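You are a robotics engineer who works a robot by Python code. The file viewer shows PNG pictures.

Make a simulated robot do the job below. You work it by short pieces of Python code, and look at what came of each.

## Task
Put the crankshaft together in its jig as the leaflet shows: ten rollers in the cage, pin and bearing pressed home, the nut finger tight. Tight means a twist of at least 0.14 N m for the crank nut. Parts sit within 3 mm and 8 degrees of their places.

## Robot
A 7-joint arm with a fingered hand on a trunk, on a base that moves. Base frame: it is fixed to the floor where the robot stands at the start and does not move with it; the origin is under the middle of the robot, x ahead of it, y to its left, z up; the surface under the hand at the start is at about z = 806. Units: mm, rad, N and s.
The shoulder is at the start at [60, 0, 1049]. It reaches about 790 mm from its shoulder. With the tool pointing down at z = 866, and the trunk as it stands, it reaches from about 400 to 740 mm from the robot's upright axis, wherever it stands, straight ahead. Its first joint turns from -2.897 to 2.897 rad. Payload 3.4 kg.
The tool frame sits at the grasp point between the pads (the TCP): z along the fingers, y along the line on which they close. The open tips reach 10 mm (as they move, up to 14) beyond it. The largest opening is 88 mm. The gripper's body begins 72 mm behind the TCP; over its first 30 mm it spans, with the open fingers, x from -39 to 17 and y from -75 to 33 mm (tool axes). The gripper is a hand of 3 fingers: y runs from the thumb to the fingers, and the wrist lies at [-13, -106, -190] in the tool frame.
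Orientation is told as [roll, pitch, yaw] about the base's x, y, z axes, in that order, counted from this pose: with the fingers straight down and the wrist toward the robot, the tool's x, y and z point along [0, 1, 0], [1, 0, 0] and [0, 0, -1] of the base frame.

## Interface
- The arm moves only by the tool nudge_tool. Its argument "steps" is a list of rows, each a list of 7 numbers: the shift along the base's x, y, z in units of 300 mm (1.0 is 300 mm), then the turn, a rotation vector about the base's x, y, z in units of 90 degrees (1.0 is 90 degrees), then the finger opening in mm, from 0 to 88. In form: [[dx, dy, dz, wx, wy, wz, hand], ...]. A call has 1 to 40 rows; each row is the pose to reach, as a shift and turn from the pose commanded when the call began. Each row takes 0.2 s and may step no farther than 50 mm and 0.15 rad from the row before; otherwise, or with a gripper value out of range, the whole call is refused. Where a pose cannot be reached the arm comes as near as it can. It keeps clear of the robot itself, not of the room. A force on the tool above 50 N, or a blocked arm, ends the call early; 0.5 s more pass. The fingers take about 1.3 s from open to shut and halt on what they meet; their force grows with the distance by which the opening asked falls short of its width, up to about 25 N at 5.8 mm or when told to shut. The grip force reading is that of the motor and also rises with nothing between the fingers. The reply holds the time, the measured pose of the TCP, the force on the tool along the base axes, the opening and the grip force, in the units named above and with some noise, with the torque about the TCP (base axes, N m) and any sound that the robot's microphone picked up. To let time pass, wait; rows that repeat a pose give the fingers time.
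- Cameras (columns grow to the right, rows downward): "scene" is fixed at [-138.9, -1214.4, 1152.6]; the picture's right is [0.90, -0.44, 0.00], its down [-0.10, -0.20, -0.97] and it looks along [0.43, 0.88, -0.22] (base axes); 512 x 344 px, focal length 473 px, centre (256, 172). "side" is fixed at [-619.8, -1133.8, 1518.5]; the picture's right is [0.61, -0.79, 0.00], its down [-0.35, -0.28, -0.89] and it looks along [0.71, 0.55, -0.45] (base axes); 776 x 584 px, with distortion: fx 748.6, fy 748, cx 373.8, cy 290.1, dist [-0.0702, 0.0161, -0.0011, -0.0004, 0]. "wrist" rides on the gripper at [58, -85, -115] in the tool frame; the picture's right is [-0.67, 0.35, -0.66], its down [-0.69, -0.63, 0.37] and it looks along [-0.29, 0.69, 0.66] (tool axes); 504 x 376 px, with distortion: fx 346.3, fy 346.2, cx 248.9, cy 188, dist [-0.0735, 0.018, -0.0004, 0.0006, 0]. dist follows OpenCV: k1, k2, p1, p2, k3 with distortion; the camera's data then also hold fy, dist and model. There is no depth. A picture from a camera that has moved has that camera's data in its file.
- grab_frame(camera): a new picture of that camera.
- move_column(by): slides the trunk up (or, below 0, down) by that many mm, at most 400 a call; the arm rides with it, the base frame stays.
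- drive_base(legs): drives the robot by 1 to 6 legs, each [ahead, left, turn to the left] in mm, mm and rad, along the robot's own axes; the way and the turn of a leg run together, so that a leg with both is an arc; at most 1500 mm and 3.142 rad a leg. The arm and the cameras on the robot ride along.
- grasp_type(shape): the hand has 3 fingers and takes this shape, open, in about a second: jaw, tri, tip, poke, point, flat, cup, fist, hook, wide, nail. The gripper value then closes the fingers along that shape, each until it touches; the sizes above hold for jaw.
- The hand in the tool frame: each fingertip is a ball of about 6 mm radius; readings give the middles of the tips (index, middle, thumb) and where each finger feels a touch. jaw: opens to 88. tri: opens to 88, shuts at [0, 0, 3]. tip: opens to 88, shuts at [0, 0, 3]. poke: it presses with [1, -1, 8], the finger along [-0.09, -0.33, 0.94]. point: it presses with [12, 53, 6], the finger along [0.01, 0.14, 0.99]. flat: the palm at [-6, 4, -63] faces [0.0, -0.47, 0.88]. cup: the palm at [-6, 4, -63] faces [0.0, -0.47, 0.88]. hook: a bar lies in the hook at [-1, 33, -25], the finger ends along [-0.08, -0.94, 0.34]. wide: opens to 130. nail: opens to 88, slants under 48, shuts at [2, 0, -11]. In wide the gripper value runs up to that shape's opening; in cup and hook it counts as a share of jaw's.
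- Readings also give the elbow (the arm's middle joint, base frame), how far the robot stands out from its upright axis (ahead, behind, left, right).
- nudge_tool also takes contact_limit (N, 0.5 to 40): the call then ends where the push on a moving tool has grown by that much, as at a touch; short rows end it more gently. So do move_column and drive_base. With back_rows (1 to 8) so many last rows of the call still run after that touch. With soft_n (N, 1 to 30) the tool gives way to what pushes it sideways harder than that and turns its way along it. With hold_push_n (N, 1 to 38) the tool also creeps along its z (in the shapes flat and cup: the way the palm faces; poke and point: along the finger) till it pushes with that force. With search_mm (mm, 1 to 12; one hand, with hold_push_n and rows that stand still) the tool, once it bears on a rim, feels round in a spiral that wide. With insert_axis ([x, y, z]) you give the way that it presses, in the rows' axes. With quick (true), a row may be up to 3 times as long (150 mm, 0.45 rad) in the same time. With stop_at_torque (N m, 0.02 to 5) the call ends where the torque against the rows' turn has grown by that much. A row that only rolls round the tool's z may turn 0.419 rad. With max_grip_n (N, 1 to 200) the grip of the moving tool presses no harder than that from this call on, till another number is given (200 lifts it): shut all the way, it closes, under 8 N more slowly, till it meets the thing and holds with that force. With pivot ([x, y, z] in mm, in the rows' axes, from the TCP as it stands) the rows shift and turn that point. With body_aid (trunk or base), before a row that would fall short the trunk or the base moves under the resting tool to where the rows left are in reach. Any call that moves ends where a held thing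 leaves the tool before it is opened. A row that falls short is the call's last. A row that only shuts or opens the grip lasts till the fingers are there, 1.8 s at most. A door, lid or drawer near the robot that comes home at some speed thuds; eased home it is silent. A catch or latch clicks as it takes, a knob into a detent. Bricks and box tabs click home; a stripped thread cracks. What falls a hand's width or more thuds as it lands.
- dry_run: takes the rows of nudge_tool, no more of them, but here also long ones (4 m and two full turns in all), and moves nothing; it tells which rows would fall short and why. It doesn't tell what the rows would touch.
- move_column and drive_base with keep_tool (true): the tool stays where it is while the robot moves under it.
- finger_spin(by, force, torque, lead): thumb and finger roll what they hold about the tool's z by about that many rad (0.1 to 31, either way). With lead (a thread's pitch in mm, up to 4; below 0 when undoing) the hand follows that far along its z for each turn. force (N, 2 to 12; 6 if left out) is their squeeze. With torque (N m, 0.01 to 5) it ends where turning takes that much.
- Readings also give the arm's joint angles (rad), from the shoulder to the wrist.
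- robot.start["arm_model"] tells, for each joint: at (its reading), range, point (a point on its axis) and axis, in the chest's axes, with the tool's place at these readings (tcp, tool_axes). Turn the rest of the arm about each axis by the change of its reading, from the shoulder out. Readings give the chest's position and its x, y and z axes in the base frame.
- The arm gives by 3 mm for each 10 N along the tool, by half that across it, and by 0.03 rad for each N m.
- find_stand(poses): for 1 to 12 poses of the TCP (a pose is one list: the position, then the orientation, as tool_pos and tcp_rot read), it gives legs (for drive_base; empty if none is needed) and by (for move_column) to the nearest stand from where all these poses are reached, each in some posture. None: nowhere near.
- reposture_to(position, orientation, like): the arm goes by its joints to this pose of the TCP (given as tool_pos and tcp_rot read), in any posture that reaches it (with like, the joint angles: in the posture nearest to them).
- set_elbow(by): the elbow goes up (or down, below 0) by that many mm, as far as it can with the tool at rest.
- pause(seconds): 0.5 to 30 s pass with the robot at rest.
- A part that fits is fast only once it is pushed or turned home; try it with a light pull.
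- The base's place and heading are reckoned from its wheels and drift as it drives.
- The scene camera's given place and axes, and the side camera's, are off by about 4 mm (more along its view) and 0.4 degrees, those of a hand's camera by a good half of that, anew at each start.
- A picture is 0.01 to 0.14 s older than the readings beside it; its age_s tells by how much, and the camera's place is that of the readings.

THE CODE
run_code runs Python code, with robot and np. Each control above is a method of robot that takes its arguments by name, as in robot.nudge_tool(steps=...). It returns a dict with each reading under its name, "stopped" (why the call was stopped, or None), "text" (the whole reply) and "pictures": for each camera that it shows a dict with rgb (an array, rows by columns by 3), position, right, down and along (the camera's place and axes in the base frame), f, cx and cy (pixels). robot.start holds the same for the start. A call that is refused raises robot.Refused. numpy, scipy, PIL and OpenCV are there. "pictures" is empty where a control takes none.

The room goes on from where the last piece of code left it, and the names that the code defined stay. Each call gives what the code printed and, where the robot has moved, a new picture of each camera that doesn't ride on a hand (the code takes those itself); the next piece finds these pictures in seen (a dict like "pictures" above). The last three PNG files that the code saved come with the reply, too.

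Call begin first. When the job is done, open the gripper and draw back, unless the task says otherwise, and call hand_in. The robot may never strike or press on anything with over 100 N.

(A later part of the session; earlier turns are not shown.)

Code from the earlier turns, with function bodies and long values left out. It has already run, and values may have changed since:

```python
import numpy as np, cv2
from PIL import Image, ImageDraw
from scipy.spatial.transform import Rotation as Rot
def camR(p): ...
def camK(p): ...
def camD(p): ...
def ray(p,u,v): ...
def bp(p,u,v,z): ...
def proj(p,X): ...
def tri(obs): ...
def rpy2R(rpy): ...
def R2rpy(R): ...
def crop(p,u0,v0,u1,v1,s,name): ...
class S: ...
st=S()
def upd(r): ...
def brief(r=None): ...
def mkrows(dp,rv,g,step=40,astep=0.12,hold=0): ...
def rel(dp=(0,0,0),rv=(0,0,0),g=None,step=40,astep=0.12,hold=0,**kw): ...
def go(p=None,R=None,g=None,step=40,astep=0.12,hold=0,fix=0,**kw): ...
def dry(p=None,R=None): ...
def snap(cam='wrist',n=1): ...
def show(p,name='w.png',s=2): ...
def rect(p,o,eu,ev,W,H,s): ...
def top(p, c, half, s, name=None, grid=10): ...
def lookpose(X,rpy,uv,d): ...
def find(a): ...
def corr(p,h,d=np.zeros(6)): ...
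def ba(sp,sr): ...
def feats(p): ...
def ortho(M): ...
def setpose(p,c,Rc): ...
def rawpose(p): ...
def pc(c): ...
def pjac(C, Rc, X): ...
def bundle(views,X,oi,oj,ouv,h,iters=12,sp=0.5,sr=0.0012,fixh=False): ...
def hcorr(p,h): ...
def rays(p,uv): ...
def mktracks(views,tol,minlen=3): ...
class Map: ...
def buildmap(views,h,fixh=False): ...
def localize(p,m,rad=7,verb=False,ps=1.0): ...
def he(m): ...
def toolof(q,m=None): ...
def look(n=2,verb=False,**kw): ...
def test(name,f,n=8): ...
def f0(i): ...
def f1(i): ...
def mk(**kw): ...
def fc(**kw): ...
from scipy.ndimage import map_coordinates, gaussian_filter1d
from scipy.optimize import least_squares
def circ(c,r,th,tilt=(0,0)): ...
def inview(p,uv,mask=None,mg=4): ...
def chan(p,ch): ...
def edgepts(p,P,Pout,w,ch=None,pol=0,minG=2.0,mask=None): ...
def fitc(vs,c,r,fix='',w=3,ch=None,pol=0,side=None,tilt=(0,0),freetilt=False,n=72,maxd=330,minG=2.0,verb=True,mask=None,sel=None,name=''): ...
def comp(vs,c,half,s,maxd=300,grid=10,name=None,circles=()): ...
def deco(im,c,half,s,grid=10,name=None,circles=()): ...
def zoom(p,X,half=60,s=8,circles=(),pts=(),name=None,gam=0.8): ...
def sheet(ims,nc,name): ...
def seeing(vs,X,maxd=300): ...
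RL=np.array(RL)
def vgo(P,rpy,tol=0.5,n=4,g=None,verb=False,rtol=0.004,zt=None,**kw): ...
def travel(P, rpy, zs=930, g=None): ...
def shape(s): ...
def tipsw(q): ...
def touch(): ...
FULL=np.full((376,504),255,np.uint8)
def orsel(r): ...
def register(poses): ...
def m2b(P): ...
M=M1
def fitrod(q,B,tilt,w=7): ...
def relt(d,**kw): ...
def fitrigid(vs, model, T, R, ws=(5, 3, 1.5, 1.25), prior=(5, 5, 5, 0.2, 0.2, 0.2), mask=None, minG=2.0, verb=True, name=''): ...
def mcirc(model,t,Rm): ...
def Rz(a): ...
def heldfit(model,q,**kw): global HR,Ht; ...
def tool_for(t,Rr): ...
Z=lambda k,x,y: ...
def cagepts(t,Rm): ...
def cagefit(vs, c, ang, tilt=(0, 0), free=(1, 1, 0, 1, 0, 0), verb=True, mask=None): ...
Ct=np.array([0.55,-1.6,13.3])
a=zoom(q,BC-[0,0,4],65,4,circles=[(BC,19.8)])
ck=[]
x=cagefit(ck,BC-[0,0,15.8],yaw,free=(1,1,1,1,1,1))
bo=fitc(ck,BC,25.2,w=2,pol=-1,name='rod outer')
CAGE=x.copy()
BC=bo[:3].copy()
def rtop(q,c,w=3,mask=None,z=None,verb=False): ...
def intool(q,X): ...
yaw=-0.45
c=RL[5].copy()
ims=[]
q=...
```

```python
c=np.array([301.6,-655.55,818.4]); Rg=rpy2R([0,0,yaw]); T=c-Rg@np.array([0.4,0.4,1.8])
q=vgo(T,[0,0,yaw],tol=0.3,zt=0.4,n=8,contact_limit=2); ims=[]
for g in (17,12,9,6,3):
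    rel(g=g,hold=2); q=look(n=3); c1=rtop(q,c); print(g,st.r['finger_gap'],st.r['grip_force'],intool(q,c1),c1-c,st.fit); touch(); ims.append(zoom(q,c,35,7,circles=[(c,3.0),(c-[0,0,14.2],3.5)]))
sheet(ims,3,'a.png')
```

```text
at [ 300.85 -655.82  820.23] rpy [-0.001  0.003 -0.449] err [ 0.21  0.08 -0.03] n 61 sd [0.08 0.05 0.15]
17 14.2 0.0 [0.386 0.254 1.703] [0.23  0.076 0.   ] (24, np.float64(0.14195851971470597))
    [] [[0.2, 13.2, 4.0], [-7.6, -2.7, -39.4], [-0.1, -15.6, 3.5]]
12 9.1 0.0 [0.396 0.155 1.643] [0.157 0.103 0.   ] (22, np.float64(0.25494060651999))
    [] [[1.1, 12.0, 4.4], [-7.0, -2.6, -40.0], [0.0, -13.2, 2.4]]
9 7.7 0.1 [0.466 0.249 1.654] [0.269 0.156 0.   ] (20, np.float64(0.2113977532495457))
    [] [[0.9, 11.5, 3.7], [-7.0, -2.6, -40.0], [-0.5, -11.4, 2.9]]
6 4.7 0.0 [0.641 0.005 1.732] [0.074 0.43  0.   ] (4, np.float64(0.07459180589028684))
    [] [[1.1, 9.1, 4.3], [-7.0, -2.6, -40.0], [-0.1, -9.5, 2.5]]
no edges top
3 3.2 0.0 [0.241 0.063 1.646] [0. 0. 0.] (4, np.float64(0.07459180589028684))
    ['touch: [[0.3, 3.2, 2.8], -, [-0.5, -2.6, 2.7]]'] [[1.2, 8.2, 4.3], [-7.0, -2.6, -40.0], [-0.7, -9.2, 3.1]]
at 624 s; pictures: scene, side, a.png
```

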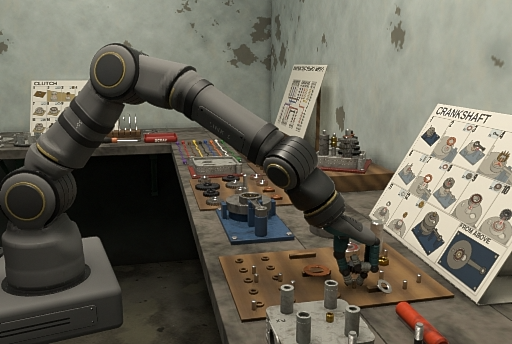

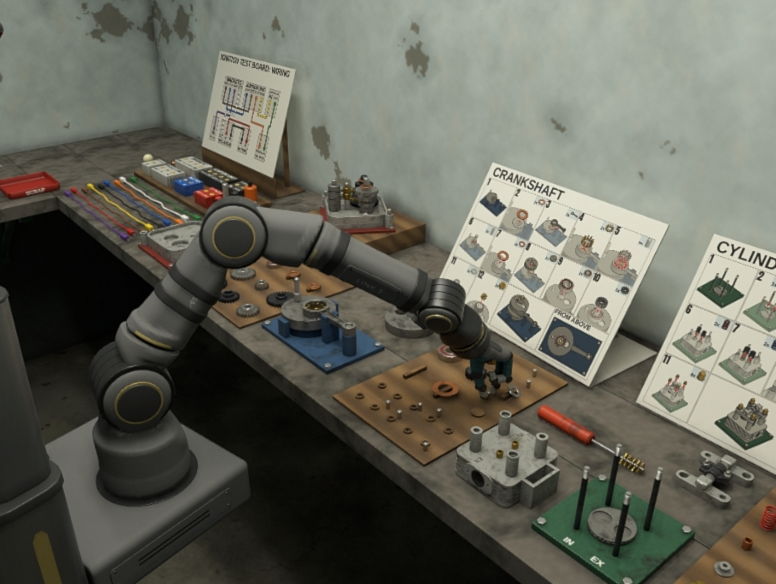

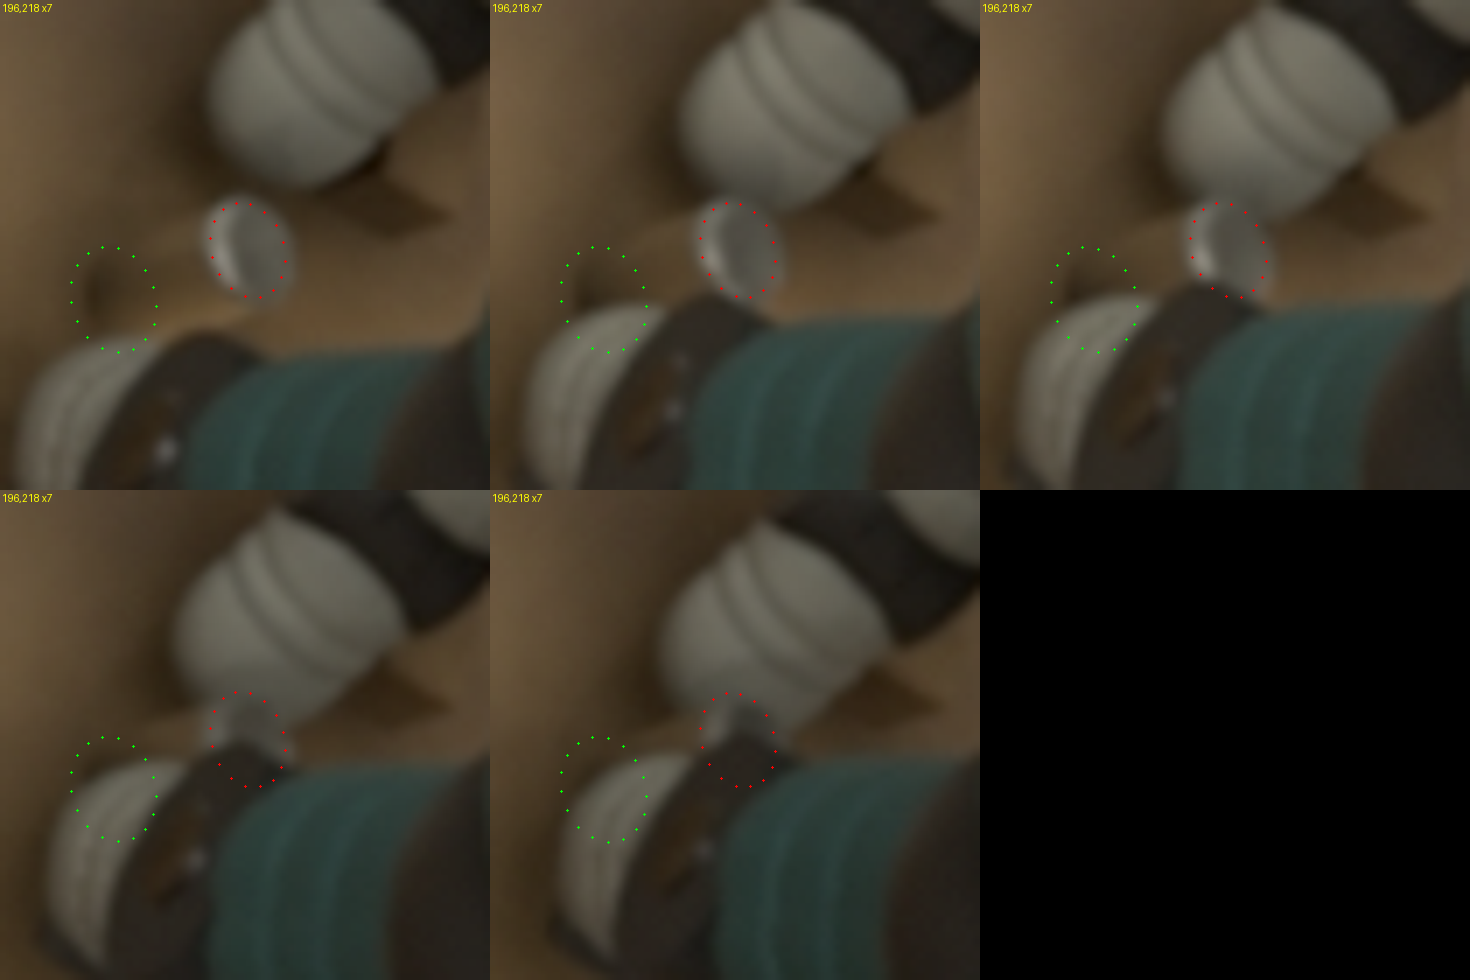

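```python
rel(g=0,hold=3,max_grip_n=3); brief(); touch(); q=look(n=3); Rt_=intool(q,c); print(Rt_); ims=[zoom(q,c,30,8,circles=[(c,3.0),(c-[0,0,14.2],3.5)])]
rel([0,0,15],step=2,hold=1); brief(); touch(); q=look(n=4); cc=q['P']+q['R']@Rt_; ims.append(zoom(q,cc,30,8,circles=[(cc,3.0),(cc-[0,0,14.2],3.5)]))
if st.r['grip_force']>1:
    go([300,-640,900],step=12); go([215,-350,900],step=15); go([215,-350,850],step=10,hold=1); brief(); touch(); q=look(n=6); cc=q['P']+q['R']@Rt_; ims.append(zoom(q,cc,30,8,circles=[(cc,3.0),(cc-[0,0,14.2],3.5)],gam=0.6))
sheet(ims,3,'a.png')
```

```text
t 625.4 pos [300.1, -654.7, 820.0] rot [-0.001, 0.004, -0.45] F [0.02, -0.04, 0.03] T [0.02, -0.01, 0.05] gap 1.3 gf 2.7 stop: None
    touch: [[0.6, 2.0, 4.3], -, [-0.5, -2.5, 2.7]] | joints allow a turn about the tool's z of: [1.92, -1.222]
    ['touch: [[0.6, 2.0, 4.3], -, [-0.5, -2.5, 2.7]]'] [[0.5, 6.8, 5.0], [-7.7, -2.5, -44.0], [-0.4, -8.1, 2.3]]
[0.205 0.063 1.682]
t 627.3 pos [299.5, -655.3, 836.6] rot [-0.001, 0.004, -0.45] F [0.5, -0.5, -1.1] T [-0.03, -0.01, 0.02] gap 1.3 gf 3.2 stop: None
    touch: [[-0.2, 3.1, 4.2], -, [-0.8, -3.0, 3.6]] | joints allow a turn about the tool's z of: [1.92, -1.222]
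    ['touch: [[-0.2, 3.1, 4.2], -, [-0.8, -3.0, 3.6]]'] [[0.5, 6.8, 5.0], [-7.7, -2.5, -44.0], [-0.4, -8.1, 2.3]]
t 636.4 pos [213.7, -350.6, 849.2] rot [0.006, -0.001, -0.449] F [-0.2, -0.2, 0.5] T [0.02, 0.03, -0.01] gap 5.6 gf 3.1 stop: None
    touch: [[0.0, 2.7, 3.0], -, [-0.8, -3.8, 2.9]] | joints allow a turn about the tool's z of: [3.142, -0.175]
    ['touch: [[0.0, 2.7, 3.0], -, [-0.8, -3.8, 2.9]]'] [[1.3, 6.9, 3.3], [-6.2, -3.0, -45.3], [-0.2, -9.6, 1.9]]
at 636 s; pictures: scene, side, a.png
```

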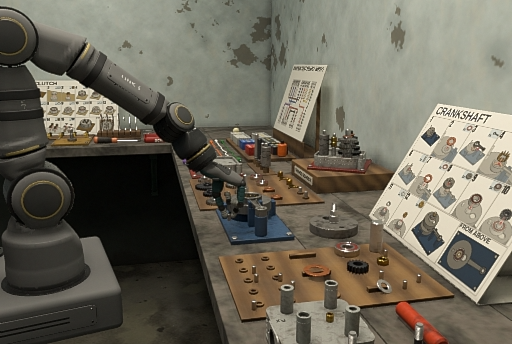

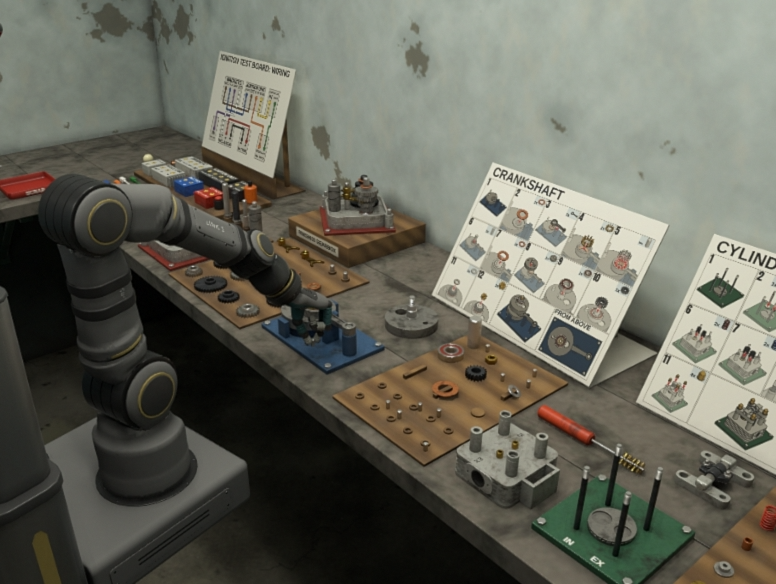

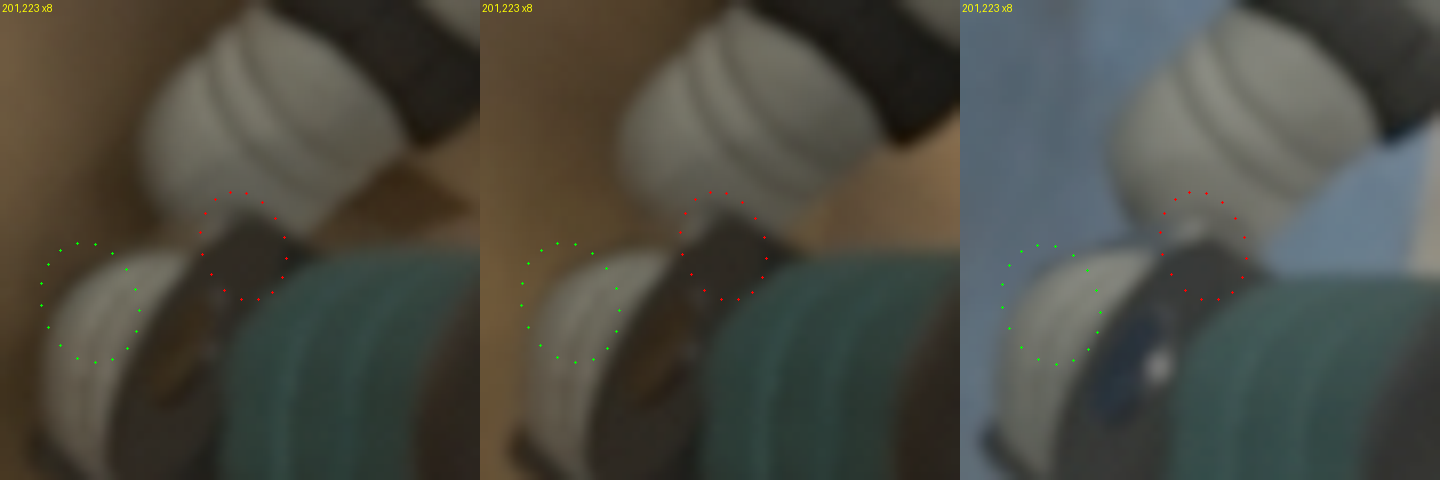

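```python
go([215,-350,900],step=10); go([300,-640,900],step=15); go([300,-650,835],step=10,hold=1); brief(); touch()
q=vgo([300,-650,823],[0,0,yaw],step=2); r=rel([0,0,-5],step=0.4,contact_limit=1.0); brief(); touch(); q=look(n=3); cc=q['P']+q['R']@Rt_; print(cc)
rel(g=16,hold=2); q=look(n=3); c1=rtop(q,cc,z=818.4,w=4,verb=True); print(c1-cc,intool(q,c1))
zoom(q,c1,35,8,circles=[(c1,3.0),(c1-[0,0,14.2],3.5)],name='a.png')
```

```text
t 645.6 pos [299.4, -645.5, 836.2] rot [0.005, 0.001, -0.45] F [0.3, -0.1, -0.3] T [-0.02, 0.0, -0.03] gap 4.9 gf 3.1 stop: None
    touch: [[0.2, 3.3, 3.4], -, [-0.8, -4.1, 2.2]] | joints allow a turn about the tool's z of: [1.92, -1.396]
    ['touch: [[0.2, 3.3, 3.4], -, [-0.8, -4.1, 2.2]]'] [[1.3, 6.9, 3.3], [-6.2, -3.0, -45.3], [-1.7, -8.5, 1.7]]
at [ 300.1  -650.2   822.37] rpy [ 0.007 -0.    -0.448] err [-0.1   0.2   0.63] n 58 sd [0.08 0.05 0.15]
t 651.1 pos [298.8, -648.4, 819.8] rot [0.004, 0.0, -0.451] F [0.3, 0.3, -0.2] T [-0.02, -0.01, -0.01] gap 4.0 gf 2.7 stop: stopped in row 10: the force on the tool changed by as much as was asked; the commanded pose now lies on the row's line, as far along as the tool got
    touch: [[-0.2, 3.9, 3.1], -, [-0.2, -3.0, 2.1]] | joints allow a turn about the tool's z of: [1.92, -1.396] | stopped in row 10: the force on the tool changed by as much as was asked; the commanded pose now lies on the row's line, as far along as the tool got
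    ['touch: [[-0.2, 3.9, 3.1], -, [-0.2, -3.0, 2.1]]'] [[1.3, 6.9, 3.3], [-6.2, -3.0, -45.3], [-1.4, -8.1, 1.8]]
[ 299.905 -648.816  817.188]
top c [ 298.58 -650.26  818.4 ] r 3.0  views 1 n 31 med 0.3
[-1.327 -1.448  1.212] [-1.683 -0.457  0.094]
at 653 s; pictures: scene, side, a.png
```

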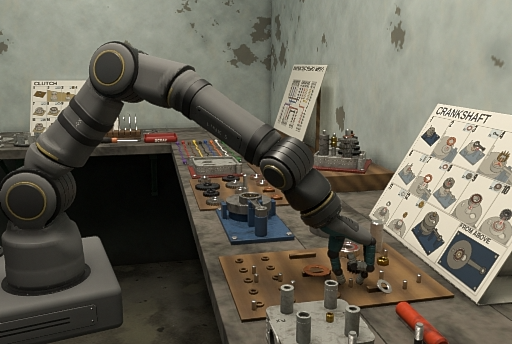

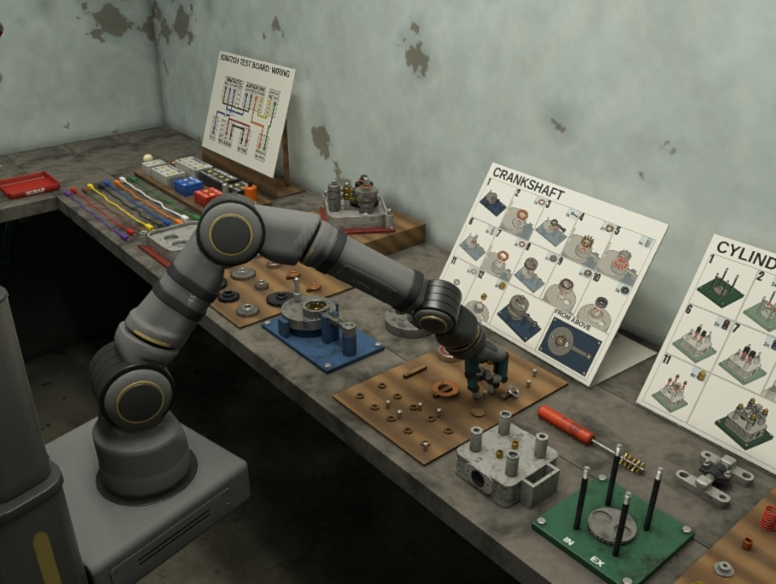

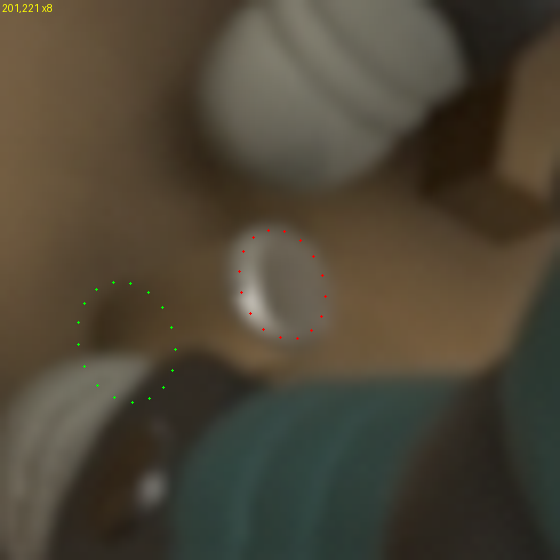

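```python
c=c1.copy(); rel([0,0,22],step=4); shape('nail'); rel(g=14,hold=2,max_grip_n=3); touch()
Rg=rpy2R([0,0,yaw]); NT=np.array([2.3,-0.6,-5.1])
q=vgo(c-Rg@NT+[0,0,10],[0,0,yaw]); q=look(n=3); c=rtop(q,c,verb=True); ims=[zoom(q,c,35,7,circles=[(c,3.0),(c-[0,0,14.2],3.5)],pts=tipsw(q))]
q=vgo(c-Rg@NT,[0,0,yaw],tol=0.3,zt=0.35,n=8,contact_limit=1.5)
for g in (14,10,7,4):
    rel(g=g,hold=2); q=look(n=3); print(g,st.r['finger_gap'],st.r['grip_force'],intool(q,c),st.r['mean force']); touch(); ims.append(zoom(q,c,35,7,circles=[(c,3.0),(c-[0,0,14.2],3.5)],pts=tipsw(q)))
sheet(ims,3,'a.png')
```

```text
[] [[2.6, 13.4, -11.0], [-7.1, -3.2, -38.8], [1.9, -14.4, -11.8]]
at [ 297.03 -653.52  823.31] rpy [ 0.006 -0.001 -0.449] err [ 1.09  0.92 -0.01] n 54 sd [0.08 0.05 0.15]
top c [ 298.82 -650.07  818.4 ] r 3.0  views 1 n 25 med 0.26
at [ 298.12 -652.56  813.12] rpy [ 0.006 -0.    -0.448] err [0.24 0.16 0.18] n 49 sd [0.09 0.06 0.15]
14 14.8 0.2 [ 2.571 -0.013 -5.346] [0.01, -0.1, -0.11]
    [] [[2.6, 13.4, -11.0], [-7.1, -3.2, -38.8], [1.9, -14.4, -11.8]]
10 9.4 0.1 [ 2.577 -0.058 -5.416] [0.32, -0.1, -0.09]
    [] [[1.7, 11.5, -9.3], [-7.0, -3.6, -40.1], [2.2, -11.6, -10.8]]
7 7.0 0.0 [ 2.585 -0.038 -5.348] [0.02, -0.1, 0.17]
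    [] [[3.1, 9.7, -9.4], [-7.5, -3.5, -38.6], [2.2, -9.3, -11.8]]
4 4.9 0.1 [ 2.555 -0.095 -5.449] [0.15, -0.07, -0.05]
    [] [[3.7, 8.3, -10.5], [-7.2, -3.0, -41.1], [1.9, -9.1, -11.8]]
at 667 s; pictures: scene, side, a.png
```

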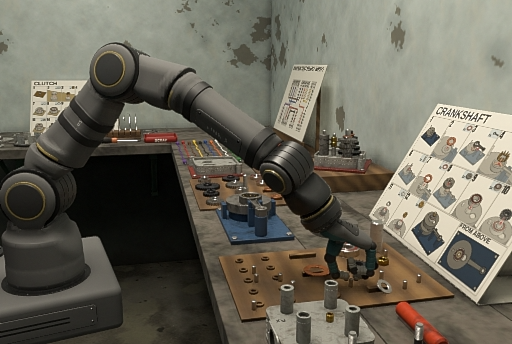

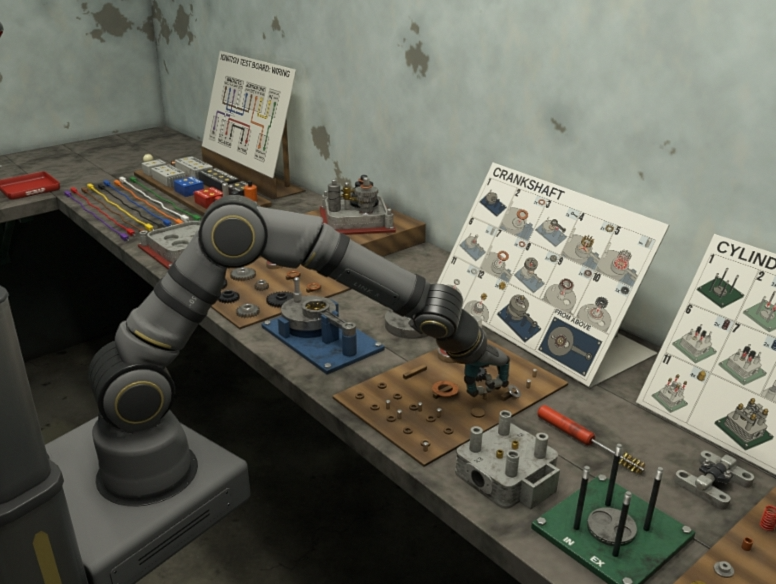

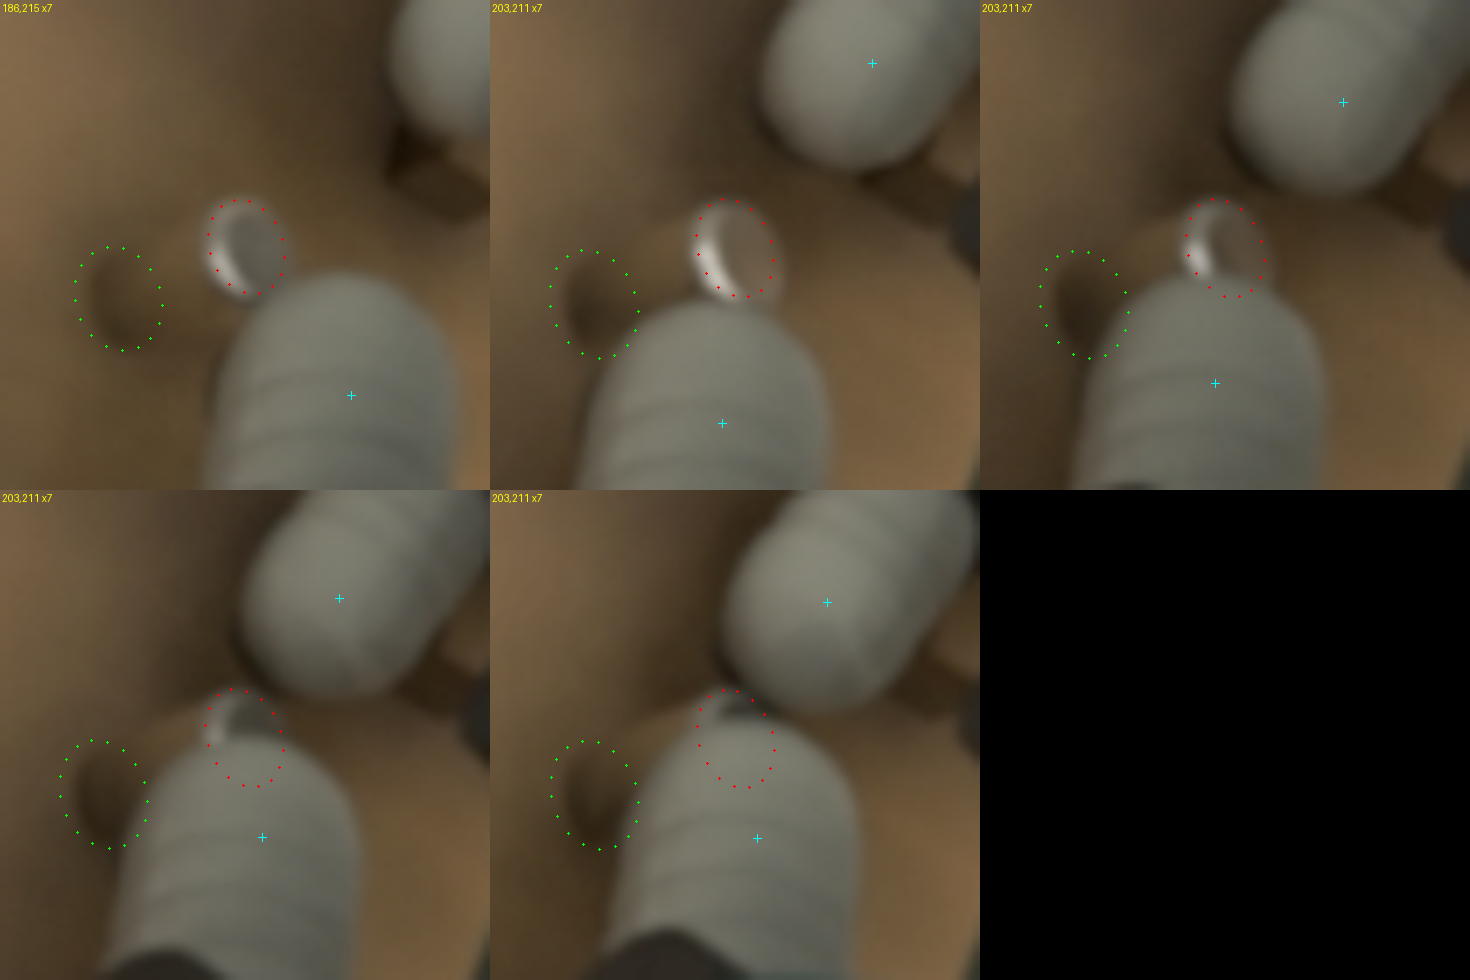

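```python
rel(g=0,hold=4,max_grip_n=3); brief(); touch(); q=look(n=4); Rt_=intool(q,c); print(Rt_); ims=[zoom(q,c,30,8,circles=[(c,3.0),(c-[0,0,14.2],3.5)],gam=0.6)]
rel([0,0,5],step=1,hold=2); brief(); touch(); q=look(n=4); cc=q['P']+q['R']@Rt_; ims.append(zoom(q,cc,30,8,circles=[(cc,3.0),(cc-[0,0,14.2],3.5)],gam=0.6))
sheet(ims,2,'a.png')
```

```text
t 668.4 pos [296.8, -651.7, 812.8] rot [0.004, 0.0, -0.45] F [0.02, 0.04, 0.82] T [0.01, -0.01, -0.01] gap 2.0 gf 3.1 stop: None
    touch: [[1.1, 2.8, -6.2], -, [2.6, -4.1, -4.6]] | joints allow a turn about the tool's z of: [1.92, -1.396]
    ['touch: [[1.1, 2.8, -6.2], -, [2.6, -4.1, -4.6]]'] [[3.6, 7.3, -9.5], [-6.9, -3.2, -44.3], [2.0, -7.0, -10.4]]
[ 2.555  0.006 -5.297]
t 669.9 pos [295.6, -652.2, 818.6] rot [0.004, 0.0, -0.45] F [-0.06, -0.12, 0.06] T [0.0, 0.0, 0.02] gap 2.0 gf 2.7 stop: None
    touch: [[2.1, 2.6, -5.3], -, [1.9, -4.5, -5.7]] | joints allow a turn about the tool's z of: [1.92, -1.396]
    ['touch: [[2.1, 2.6, -5.3], -, [1.9, -4.5, -5.7]]'] [[3.6, 7.3, -9.5], [-6.9, -3.2, -44.3], [2.0, -7.0, -10.4]]
at 670 s; pictures: scene, side, a.png
```

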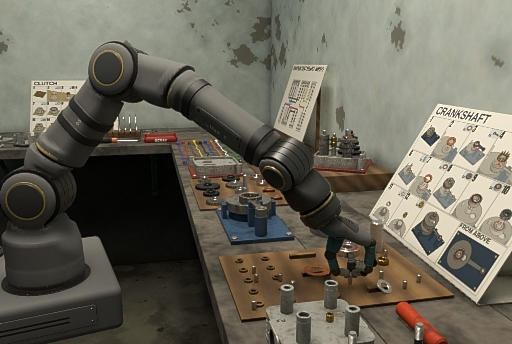

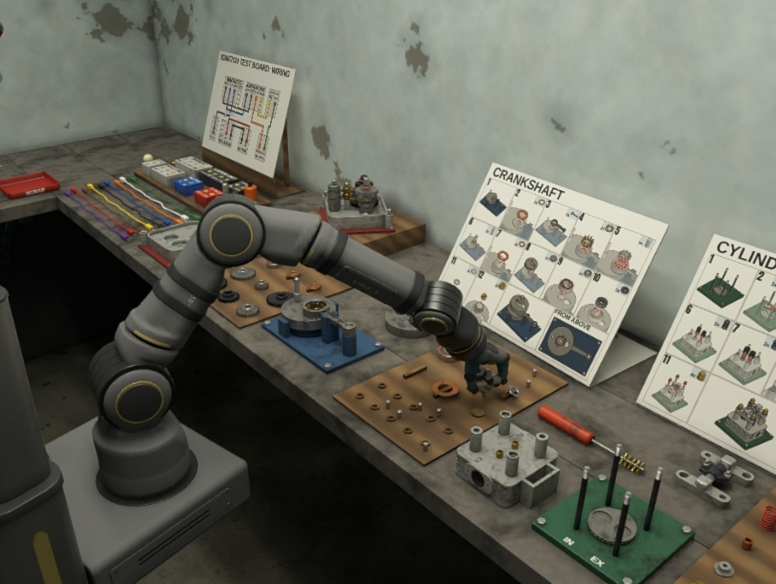

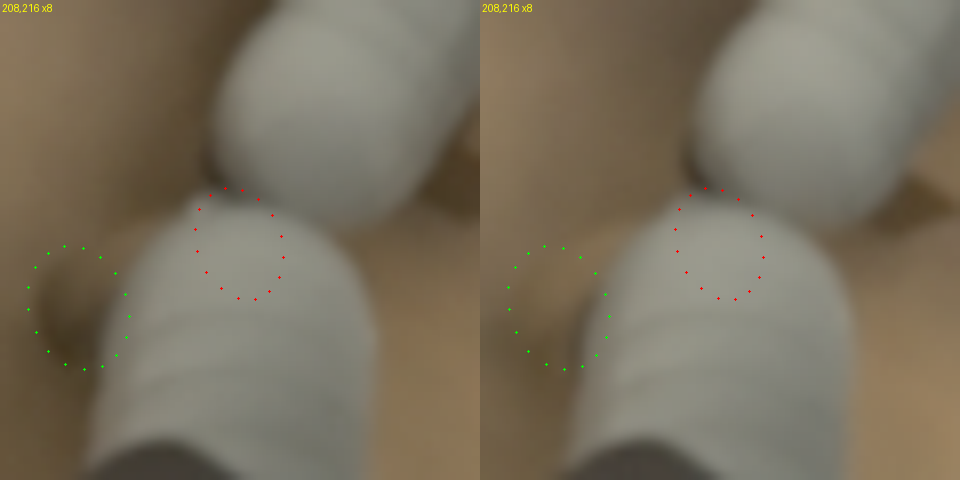

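```python
rel([0,0,20],step=4); go([295,-630,905],step=12); go([235,-345,905],step=14,hold=1); ims=[]
for t_ in ([235,-345,905],[225,-340,860],[225,-340,885],[275,-265,885],[289,-290,885]):
    go(t_,step=8,hold=1); print(st.r['finger_gap'],st.r['grip_force']); touch(); q=look(n=6); cc=q['P']+q['R']@Rt_; ims.append(zoom(q,cc-[0,0,6],25,10,circles=[(cc,3.0),(cc-[0,0,14.2],3.5)],gam=0.6))
sheet(ims,3,'a.png')
```

```text
2.0 3.4
    ['touch: [[2.3, 3.1, -5.4], -, [1.7, -3.9, -6.6]]'] [[3.6, 7.3, -9.5], [-6.9, -3.2, -44.3], [1.8, -8.8, -12.7]]
2.0 3.1
    ['touch: [[2.3, 2.7, -5.1], -, [1.7, -3.8, -5.8]]'] [[3.6, 7.3, -9.5], [-6.9, -3.2, -44.3], [1.8, -8.8, -12.7]]
2.0 2.7
    ['touch: [[2.1, 3.2, -4.9], -, [2.0, -3.8, -5.8]]'] [[3.6, 7.3, -9.5], [-6.9, -3.2, -44.3], [1.8, -8.8, -12.7]]
2.0 3.0
    ['touch: [[1.7, 3.6, -5.1], -, [1.5, -3.9, -5.7]]'] [[3.6, 7.3, -9.5], [-6.9, -3.2, -44.3], [1.8, -8.8, -12.7]]
2.1 3.0
    ['touch: [[2.1, 2.7, -4.6], -, [2.4, -4.9, -5.9]]'] [[3.6, 7.3, -9.5], [-6.9, -3.2, -44.3], [1.8, -8.8, -12.7]]
at 687 s; pictures: scene, side, a.png
```

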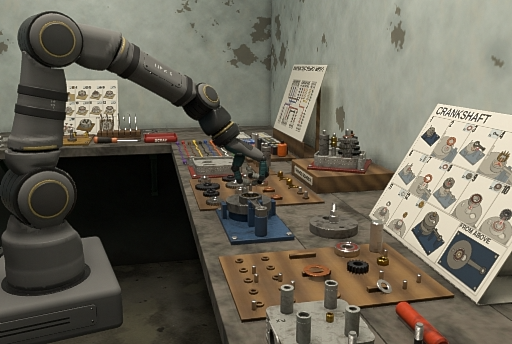

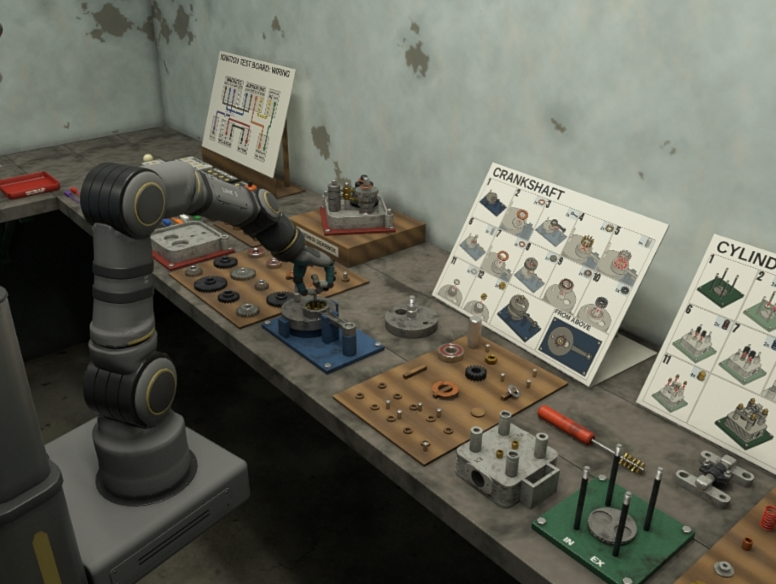

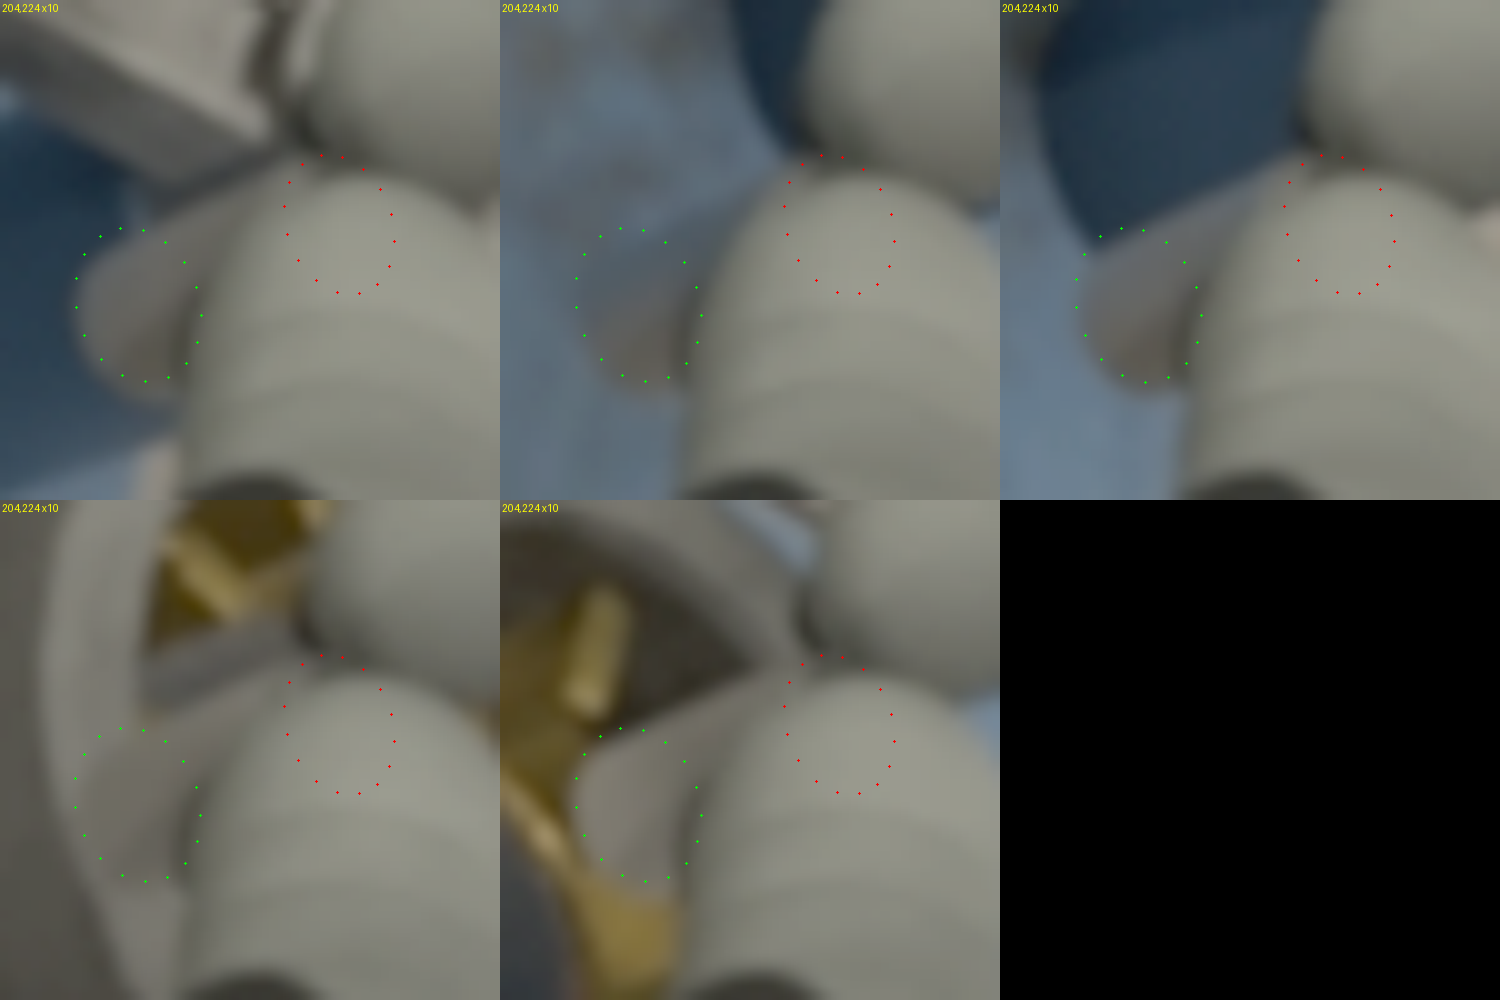

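```python
src9=r'''
def rollpts(tp,bt,r=3.5,ch=0.9):
    tp=np.array(tp,float); bt=np.array(bt,float); ax=bt-tp; L=np.linalg.norm(ax); ax/=L; e1=np.cross(ax,[0,1,0.]); e1/=np.linalg.norm(e1); e2=np.cross(ax,e1)
    th=np.linspace(0,2*np.pi,48,endpoint=False); C=np.cos(th)[:,None]*e1+np.sin(th)[:,None]*e2
    prof=[(0.9,r)]+[(L-ch+ch*np.sin(a),r-ch+ch*np.cos(a)) for a in np.linspace(0,np.pi/2,4)]
    return np.concatenate([tp+ax*s+C*rr for s,rr in prof])
def tproj(X):
    t,R=he(M); return pc((np.atleast_2d(X)-t)@R)
def rollfit(q,tp,bt,r=3.5,freer=False,ws=(4,2,1.5),ch=None,pol=0,name=None):
    tp=np.array(tp,float); bt=np.array(bt,float); x=np.zeros(5)
    def pts(x): return rollpts(tp+[x[2],x[3],0],bt+[x[0],x[1],0],r+x[4])
    I=chan(q,ch); th0=tproj([2.1,-7.8,-9.7])[0]; th1=tproj([2.1,-22,-13])[0]
    for w in ws:
        uv=tproj(pts(x)); h=cv2.convexHull(uv.astype(np.float32),returnPoints=False)[:,0]; A=[];cen=uv.mean(0)
        for i,j in zip(h,np.roll(h,-1)):
            d=uv[j]-uv[i]; l=np.linalg.norm(d); n=np.array([d[1],-d[0]])/max(l,1e-6); n*=np.sign(n@(uv[i]-cen))
            k=int(np.ceil(l/0.8)); A+=[(i,j,(m+.5)/k,n,l/k) for m in range(k)]
        i=np.array([a[0] for a in A]); j=np.array([a[1] for a in A]); f=np.array([a[2] for a in A])[:,None]; n=np.array([a[3] for a in A]); wt=np.sqrt([a[4] for a in A]); P=uv[i]*(1-f)+uv[j]*f
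        d=th1-th0; s=np.clip((P-th0)@d/(d@d),0,1); ok=(np.linalg.norm(P-th0-s[:,None]*d,axis=1)>19.5)&(P[:,0]<tproj(tp)[0,0]-8)
        t=np.arange(-w-1,w+1.01,0.25); Q=P[:,None]+t[None,:,None]*n[:,None]
        Sv=np.stack([map_coordinates(I[...,k],[Q[...,1],Q[...,0]],order=1) for k in range(I.shape[2])],2); G=gaussian_filter1d(Sv,2.4,axis=1,order=1,mode='nearest')*4
        g=np.linalg.norm(G,axis=2)/np.sqrt(I.shape[2]) if pol==0 else pol*G.mean(2); k=np.argmax(g[:,4:-4],1)+4; a=np.arange(len(k)); g0,g1,g2=g[a,k-1],g[a,k],g[a,k+1]; ok&=(g1>=g0)&(g1>=g2)&(g1>2.5)
        E=P+(t[k]+0.125*(g0-g2)/np.minimum(g0-2*g1+g2,-1e-9))[:,None]*n
        def res(x):
            uv=tproj(pts(x)); return np.r_[((((uv[i]*(1-f)+uv[j]*f)-E)*n).sum(1)*wt)[ok],x[:2]*0.03,x[2:4]*0.5,x[4]*(0.1 if freer else 100)]
        o=least_squares(res,x,loss='cauchy',f_scale=0.3); x=o.x
    med=np.median(np.abs(o.fun[:-5])) if ok.any() else 9
    u0,v0=200,222; im=Image.fromarray((255*(q['rgb'][v0:v0+50,u0:u0+50]/255.)**0.6).astype(np.uint8)).resize((400,400),Image.BICUBIC); dr=ImageDraw.Draw(im); uv=tproj(pts(x))
    for p_ in (uv[i]*(1-f)+uv[j]*f)[ok][::2]: a,b=(p_+.5-[u0,v0])*8; dr.ellipse([a-1,b-1,a+1,b+1],fill=(255,0,0))
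    return dict(bt=bt+[x[0],x[1],0],tp=tp+[x[2],x[3],0],r=r+x[4],n=int(ok.sum()),med=med,im=im)
def bgpose(yaw,dist=55):
    R=rpy2R([0,0,yaw]); t,_=he(M); v=np.array([2.5,0,5.]); d=R@(v-t); d/=np.linalg.norm(d); B=np.array([267.3,-387.8,829.]); B[:2]-=12*d[:2]/np.linalg.norm(d[:2])
    return B-dist*d-R@v
'''
open('h9.py','w').write(src9); exec(src9)
Pb=bgpose(yaw,62); print(Pb)
rel([0,0,10]); go(Pb+[0,0,20],step=10); ims=[]
for d in ([0,0,0],[0,0,3],[1,1,-2]):
    q=vgo(Pb+d,[0,0,yaw],tol=1,n=2,step=8); q=look(n=5)
    for fr in (False,True):
        f=rollfit(q,Rt_,Rt_+[0,0,14.2],freer=fr); print(f['bt'],f['tp'],round(f['r'],2),f['n'],round(f['med'],2))
    ims.append(f['im'])
sheet(ims,3,'a.png')
```

```text
[ 239.824 -344.95   881.156]
at [ 239.47 -344.7   882.39] rpy [ 0.005 -0.001 -0.448] err [ 0.36 -0.25 -1.24] n 237 sd [0.07 0.03 0.12]
[ 2.761 -1.398  8.903] [ 2.579 -0.008 -5.297] 3.5 59 0.06
[ 2.591 -1.273  8.903] [ 2.476 -0.139 -5.297] 3.63 61 0.03
at [ 239.47 -344.71  882.43] rpy [ 0.005 -0.001 -0.448] err [ 0.35 -0.24  1.72] n 254 sd [0.06 0.03 0.12]
[ 2.763 -1.417  8.903] [ 2.566  0.029 -5.297] 3.5 59 0.05
[ 2.608 -1.302  8.903] [ 2.468 -0.088 -5.297] 3.62 59 0.02
at [ 240.58 -343.67  878.77] rpy [ 0.005 -0.    -0.45 ] err [ 0.24 -0.28  0.39] n 233 sd [0.06 0.03 0.12]
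[ 2.786 -1.474  8.903] [ 2.499  0.087 -5.297] 3.5 60 0.05
[ 2.683 -1.39   8.903] [ 2.445 -0.01  -5.297] 3.58 60 0.03
at 692 s; pictures: scene, side, a.png
```

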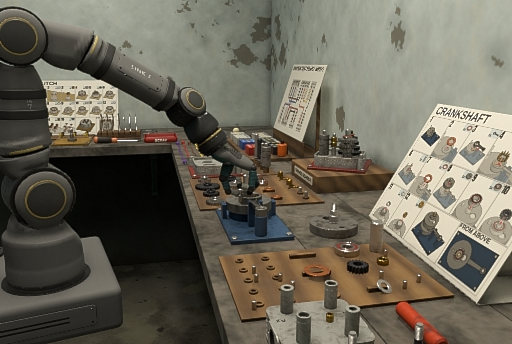

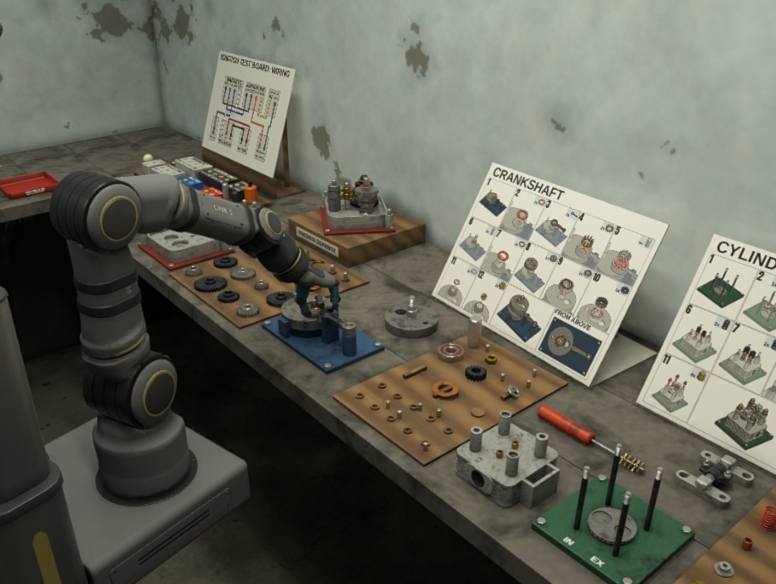

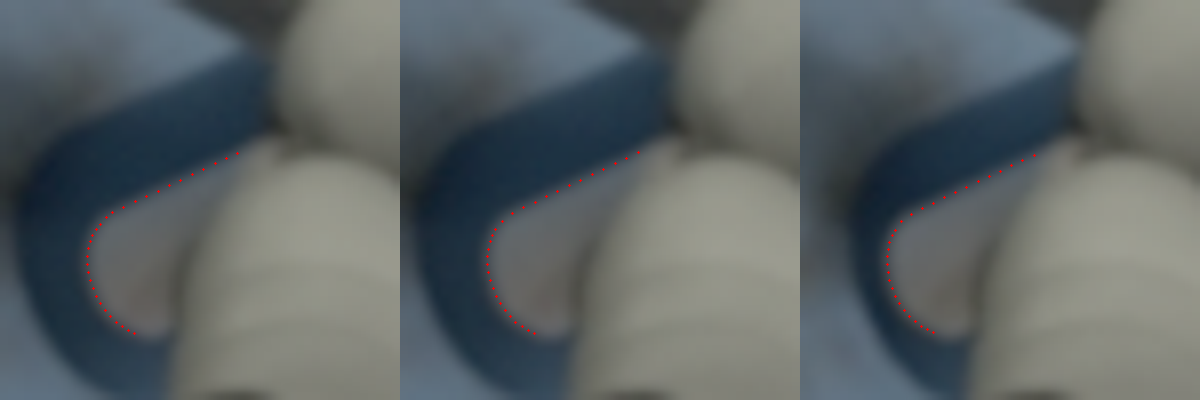

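```python
Bt=np.array([2.66,-1.34,8.9]); Tp=np.array([2.5,-0.08,-5.3])
def upright(Tp,Bt,yaw,lim=0.12):
    R=rpy2R([0,0,yaw]); a=R@(Bt-Tp); a/=np.linalg.norm(a); v=np.cross(a,[0,0,-1.]); n=np.linalg.norm(v)
    return Rot.from_rotvec(v*min(1,lim/max(n,1e-9))).as_matrix()@R
def pocket(k,r=15.5):
    a=CAGE[3]+k*np.pi/5; c=0.5*(CAGE[:2]+BC[:2]); return np.array([c[0]+r*np.cos(a),c[1]+r*np.sin(a),0])
def ptgo(Pt,X,tol=0.35,zt=0.7,n=8,R=None,**kw):
    # bring the tool-fixed point Pt to X; averages out the scatter
    q=look(n=1); r=st.r
    for i in range(n):
        e=X-(q['P']+q['R']@Pt)
        if np.linalg.norm(e[:2])<tol and abs(e[2])<zt: break
        r=rel(e*(1. if np.linalg.norm(e)>1.5 else 0.6),hold=1,**kw); q=look(n=1)
        if r['stopped']: break
    return q,X-(q['P']+q['R']@Pt),r['stopped']
def pkview(q,X,Bt,half=45,s=5.5):
    b=q['P']+q['R']@Bt; return zoom(q,X*[1,1,0]+[0,0,864],half,s,circles=[(b,3.5),(X*[1,1,0]+[0,0,862],3.5)],pts=cagepts(CAGE[:3],Rz(CAGE[3])),gam=0.7)
k=-1; X=pocket(k); Ru=upright(Tp,Bt,yaw); print(X,R2rpy(Ru))
rel([0,0,12]); go(X+[0,0,880]-Ru@Bt,Ru,step=10,hold=1); ims=[]
for z in (872,867.5,863.6):
    q,e,s_=ptgo(Bt,X+[0,0,z],step=1,contact_limit=1.2,tol=0.35 if z<870 else 1); q=look(n=3); f=rollfit(q,Tp,Bt,r=3.6); print(z,e,s_,f['bt'],f['n'],round(f['med'],2),R2rpy(q['R'])); ims.append(pkview(q,X,Bt))
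    if s_: break
sheet(ims,3,'a.png')
```

```text
[ 295.034 -303.798    0.   ] [-0.011 -0.088 -0.45 ]
872 [-0.194 -0.106 -0.627] None [ 2.891 -1.743  8.9  ] 57 0.12 [-0.011 -0.093 -0.444]
867.5 [ 0.293  0.187 -0.077] None [ 2.822 -1.391  8.9  ] 51 0.05 [-0.011 -0.092 -0.444]
863.6 [ 0.246 -0.104  0.336] None [ 2.607 -0.994  8.9  ] 60 0.12 [-0.01  -0.093 -0.444]
at 709 s; pictures: scene, side, a.png
```

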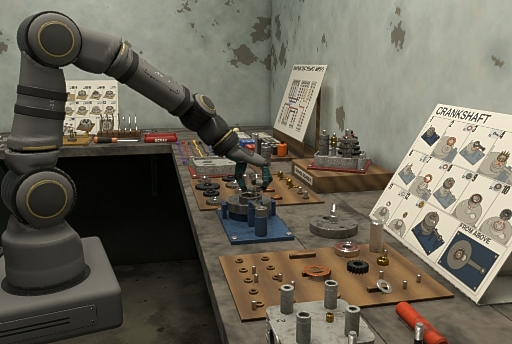

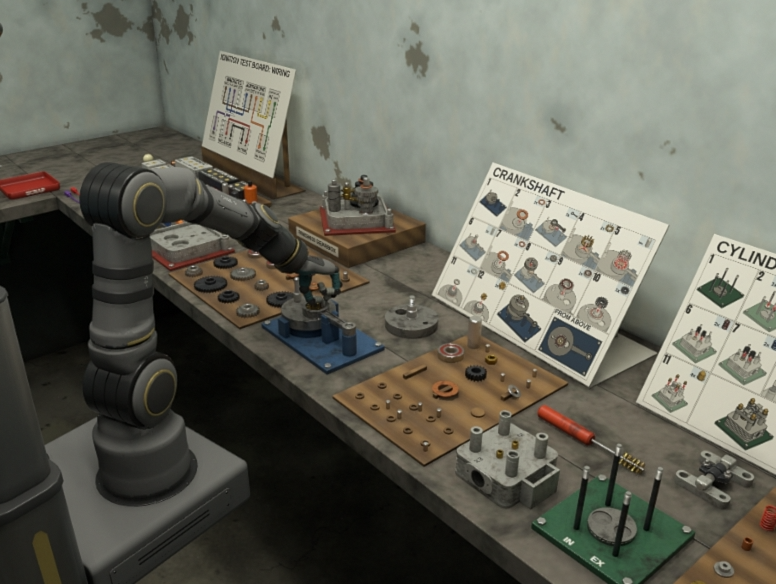

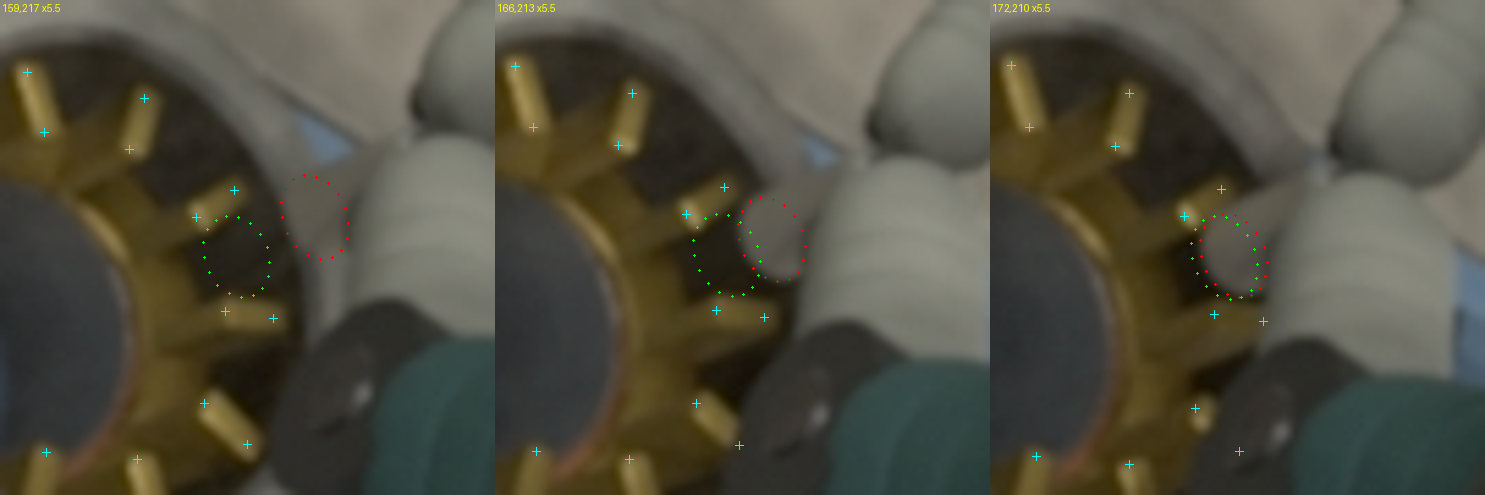

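```python
ims=[]
for z in (860.5,857.5,854.8):
    q,e,s_=ptgo(Bt,X+[0,0,z],step=0.5,contact_limit=1.2,tol=0.6,n=2); q=look(n=3); f=rollfit(q,Tp,Bt,r=3.6); print(z,e,s_,f['bt'],f['n'],round(f['med'],2),st.r['ft_force'],st.r['grip_force']); ims.append(pkview(q,X,Bt))
    if s_: break
sheet(ims,3,'a.png'); touch()
```

```text
860.5 [-0.814 -0.609 -1.319] stopped in row 6: the held thing left the tool; the commanded pose is now the measured one [ 2.985 -1.664  8.9  ] 40 0.21 [0.2, 0.4, 0.0] 3.7
    [] [[3.4, 5.2, -11.4], [-6.9, -3.2, -44.3], [2.1, -5.9, -10.8]]
at 710 s; pictures: scene, side, a.png
```

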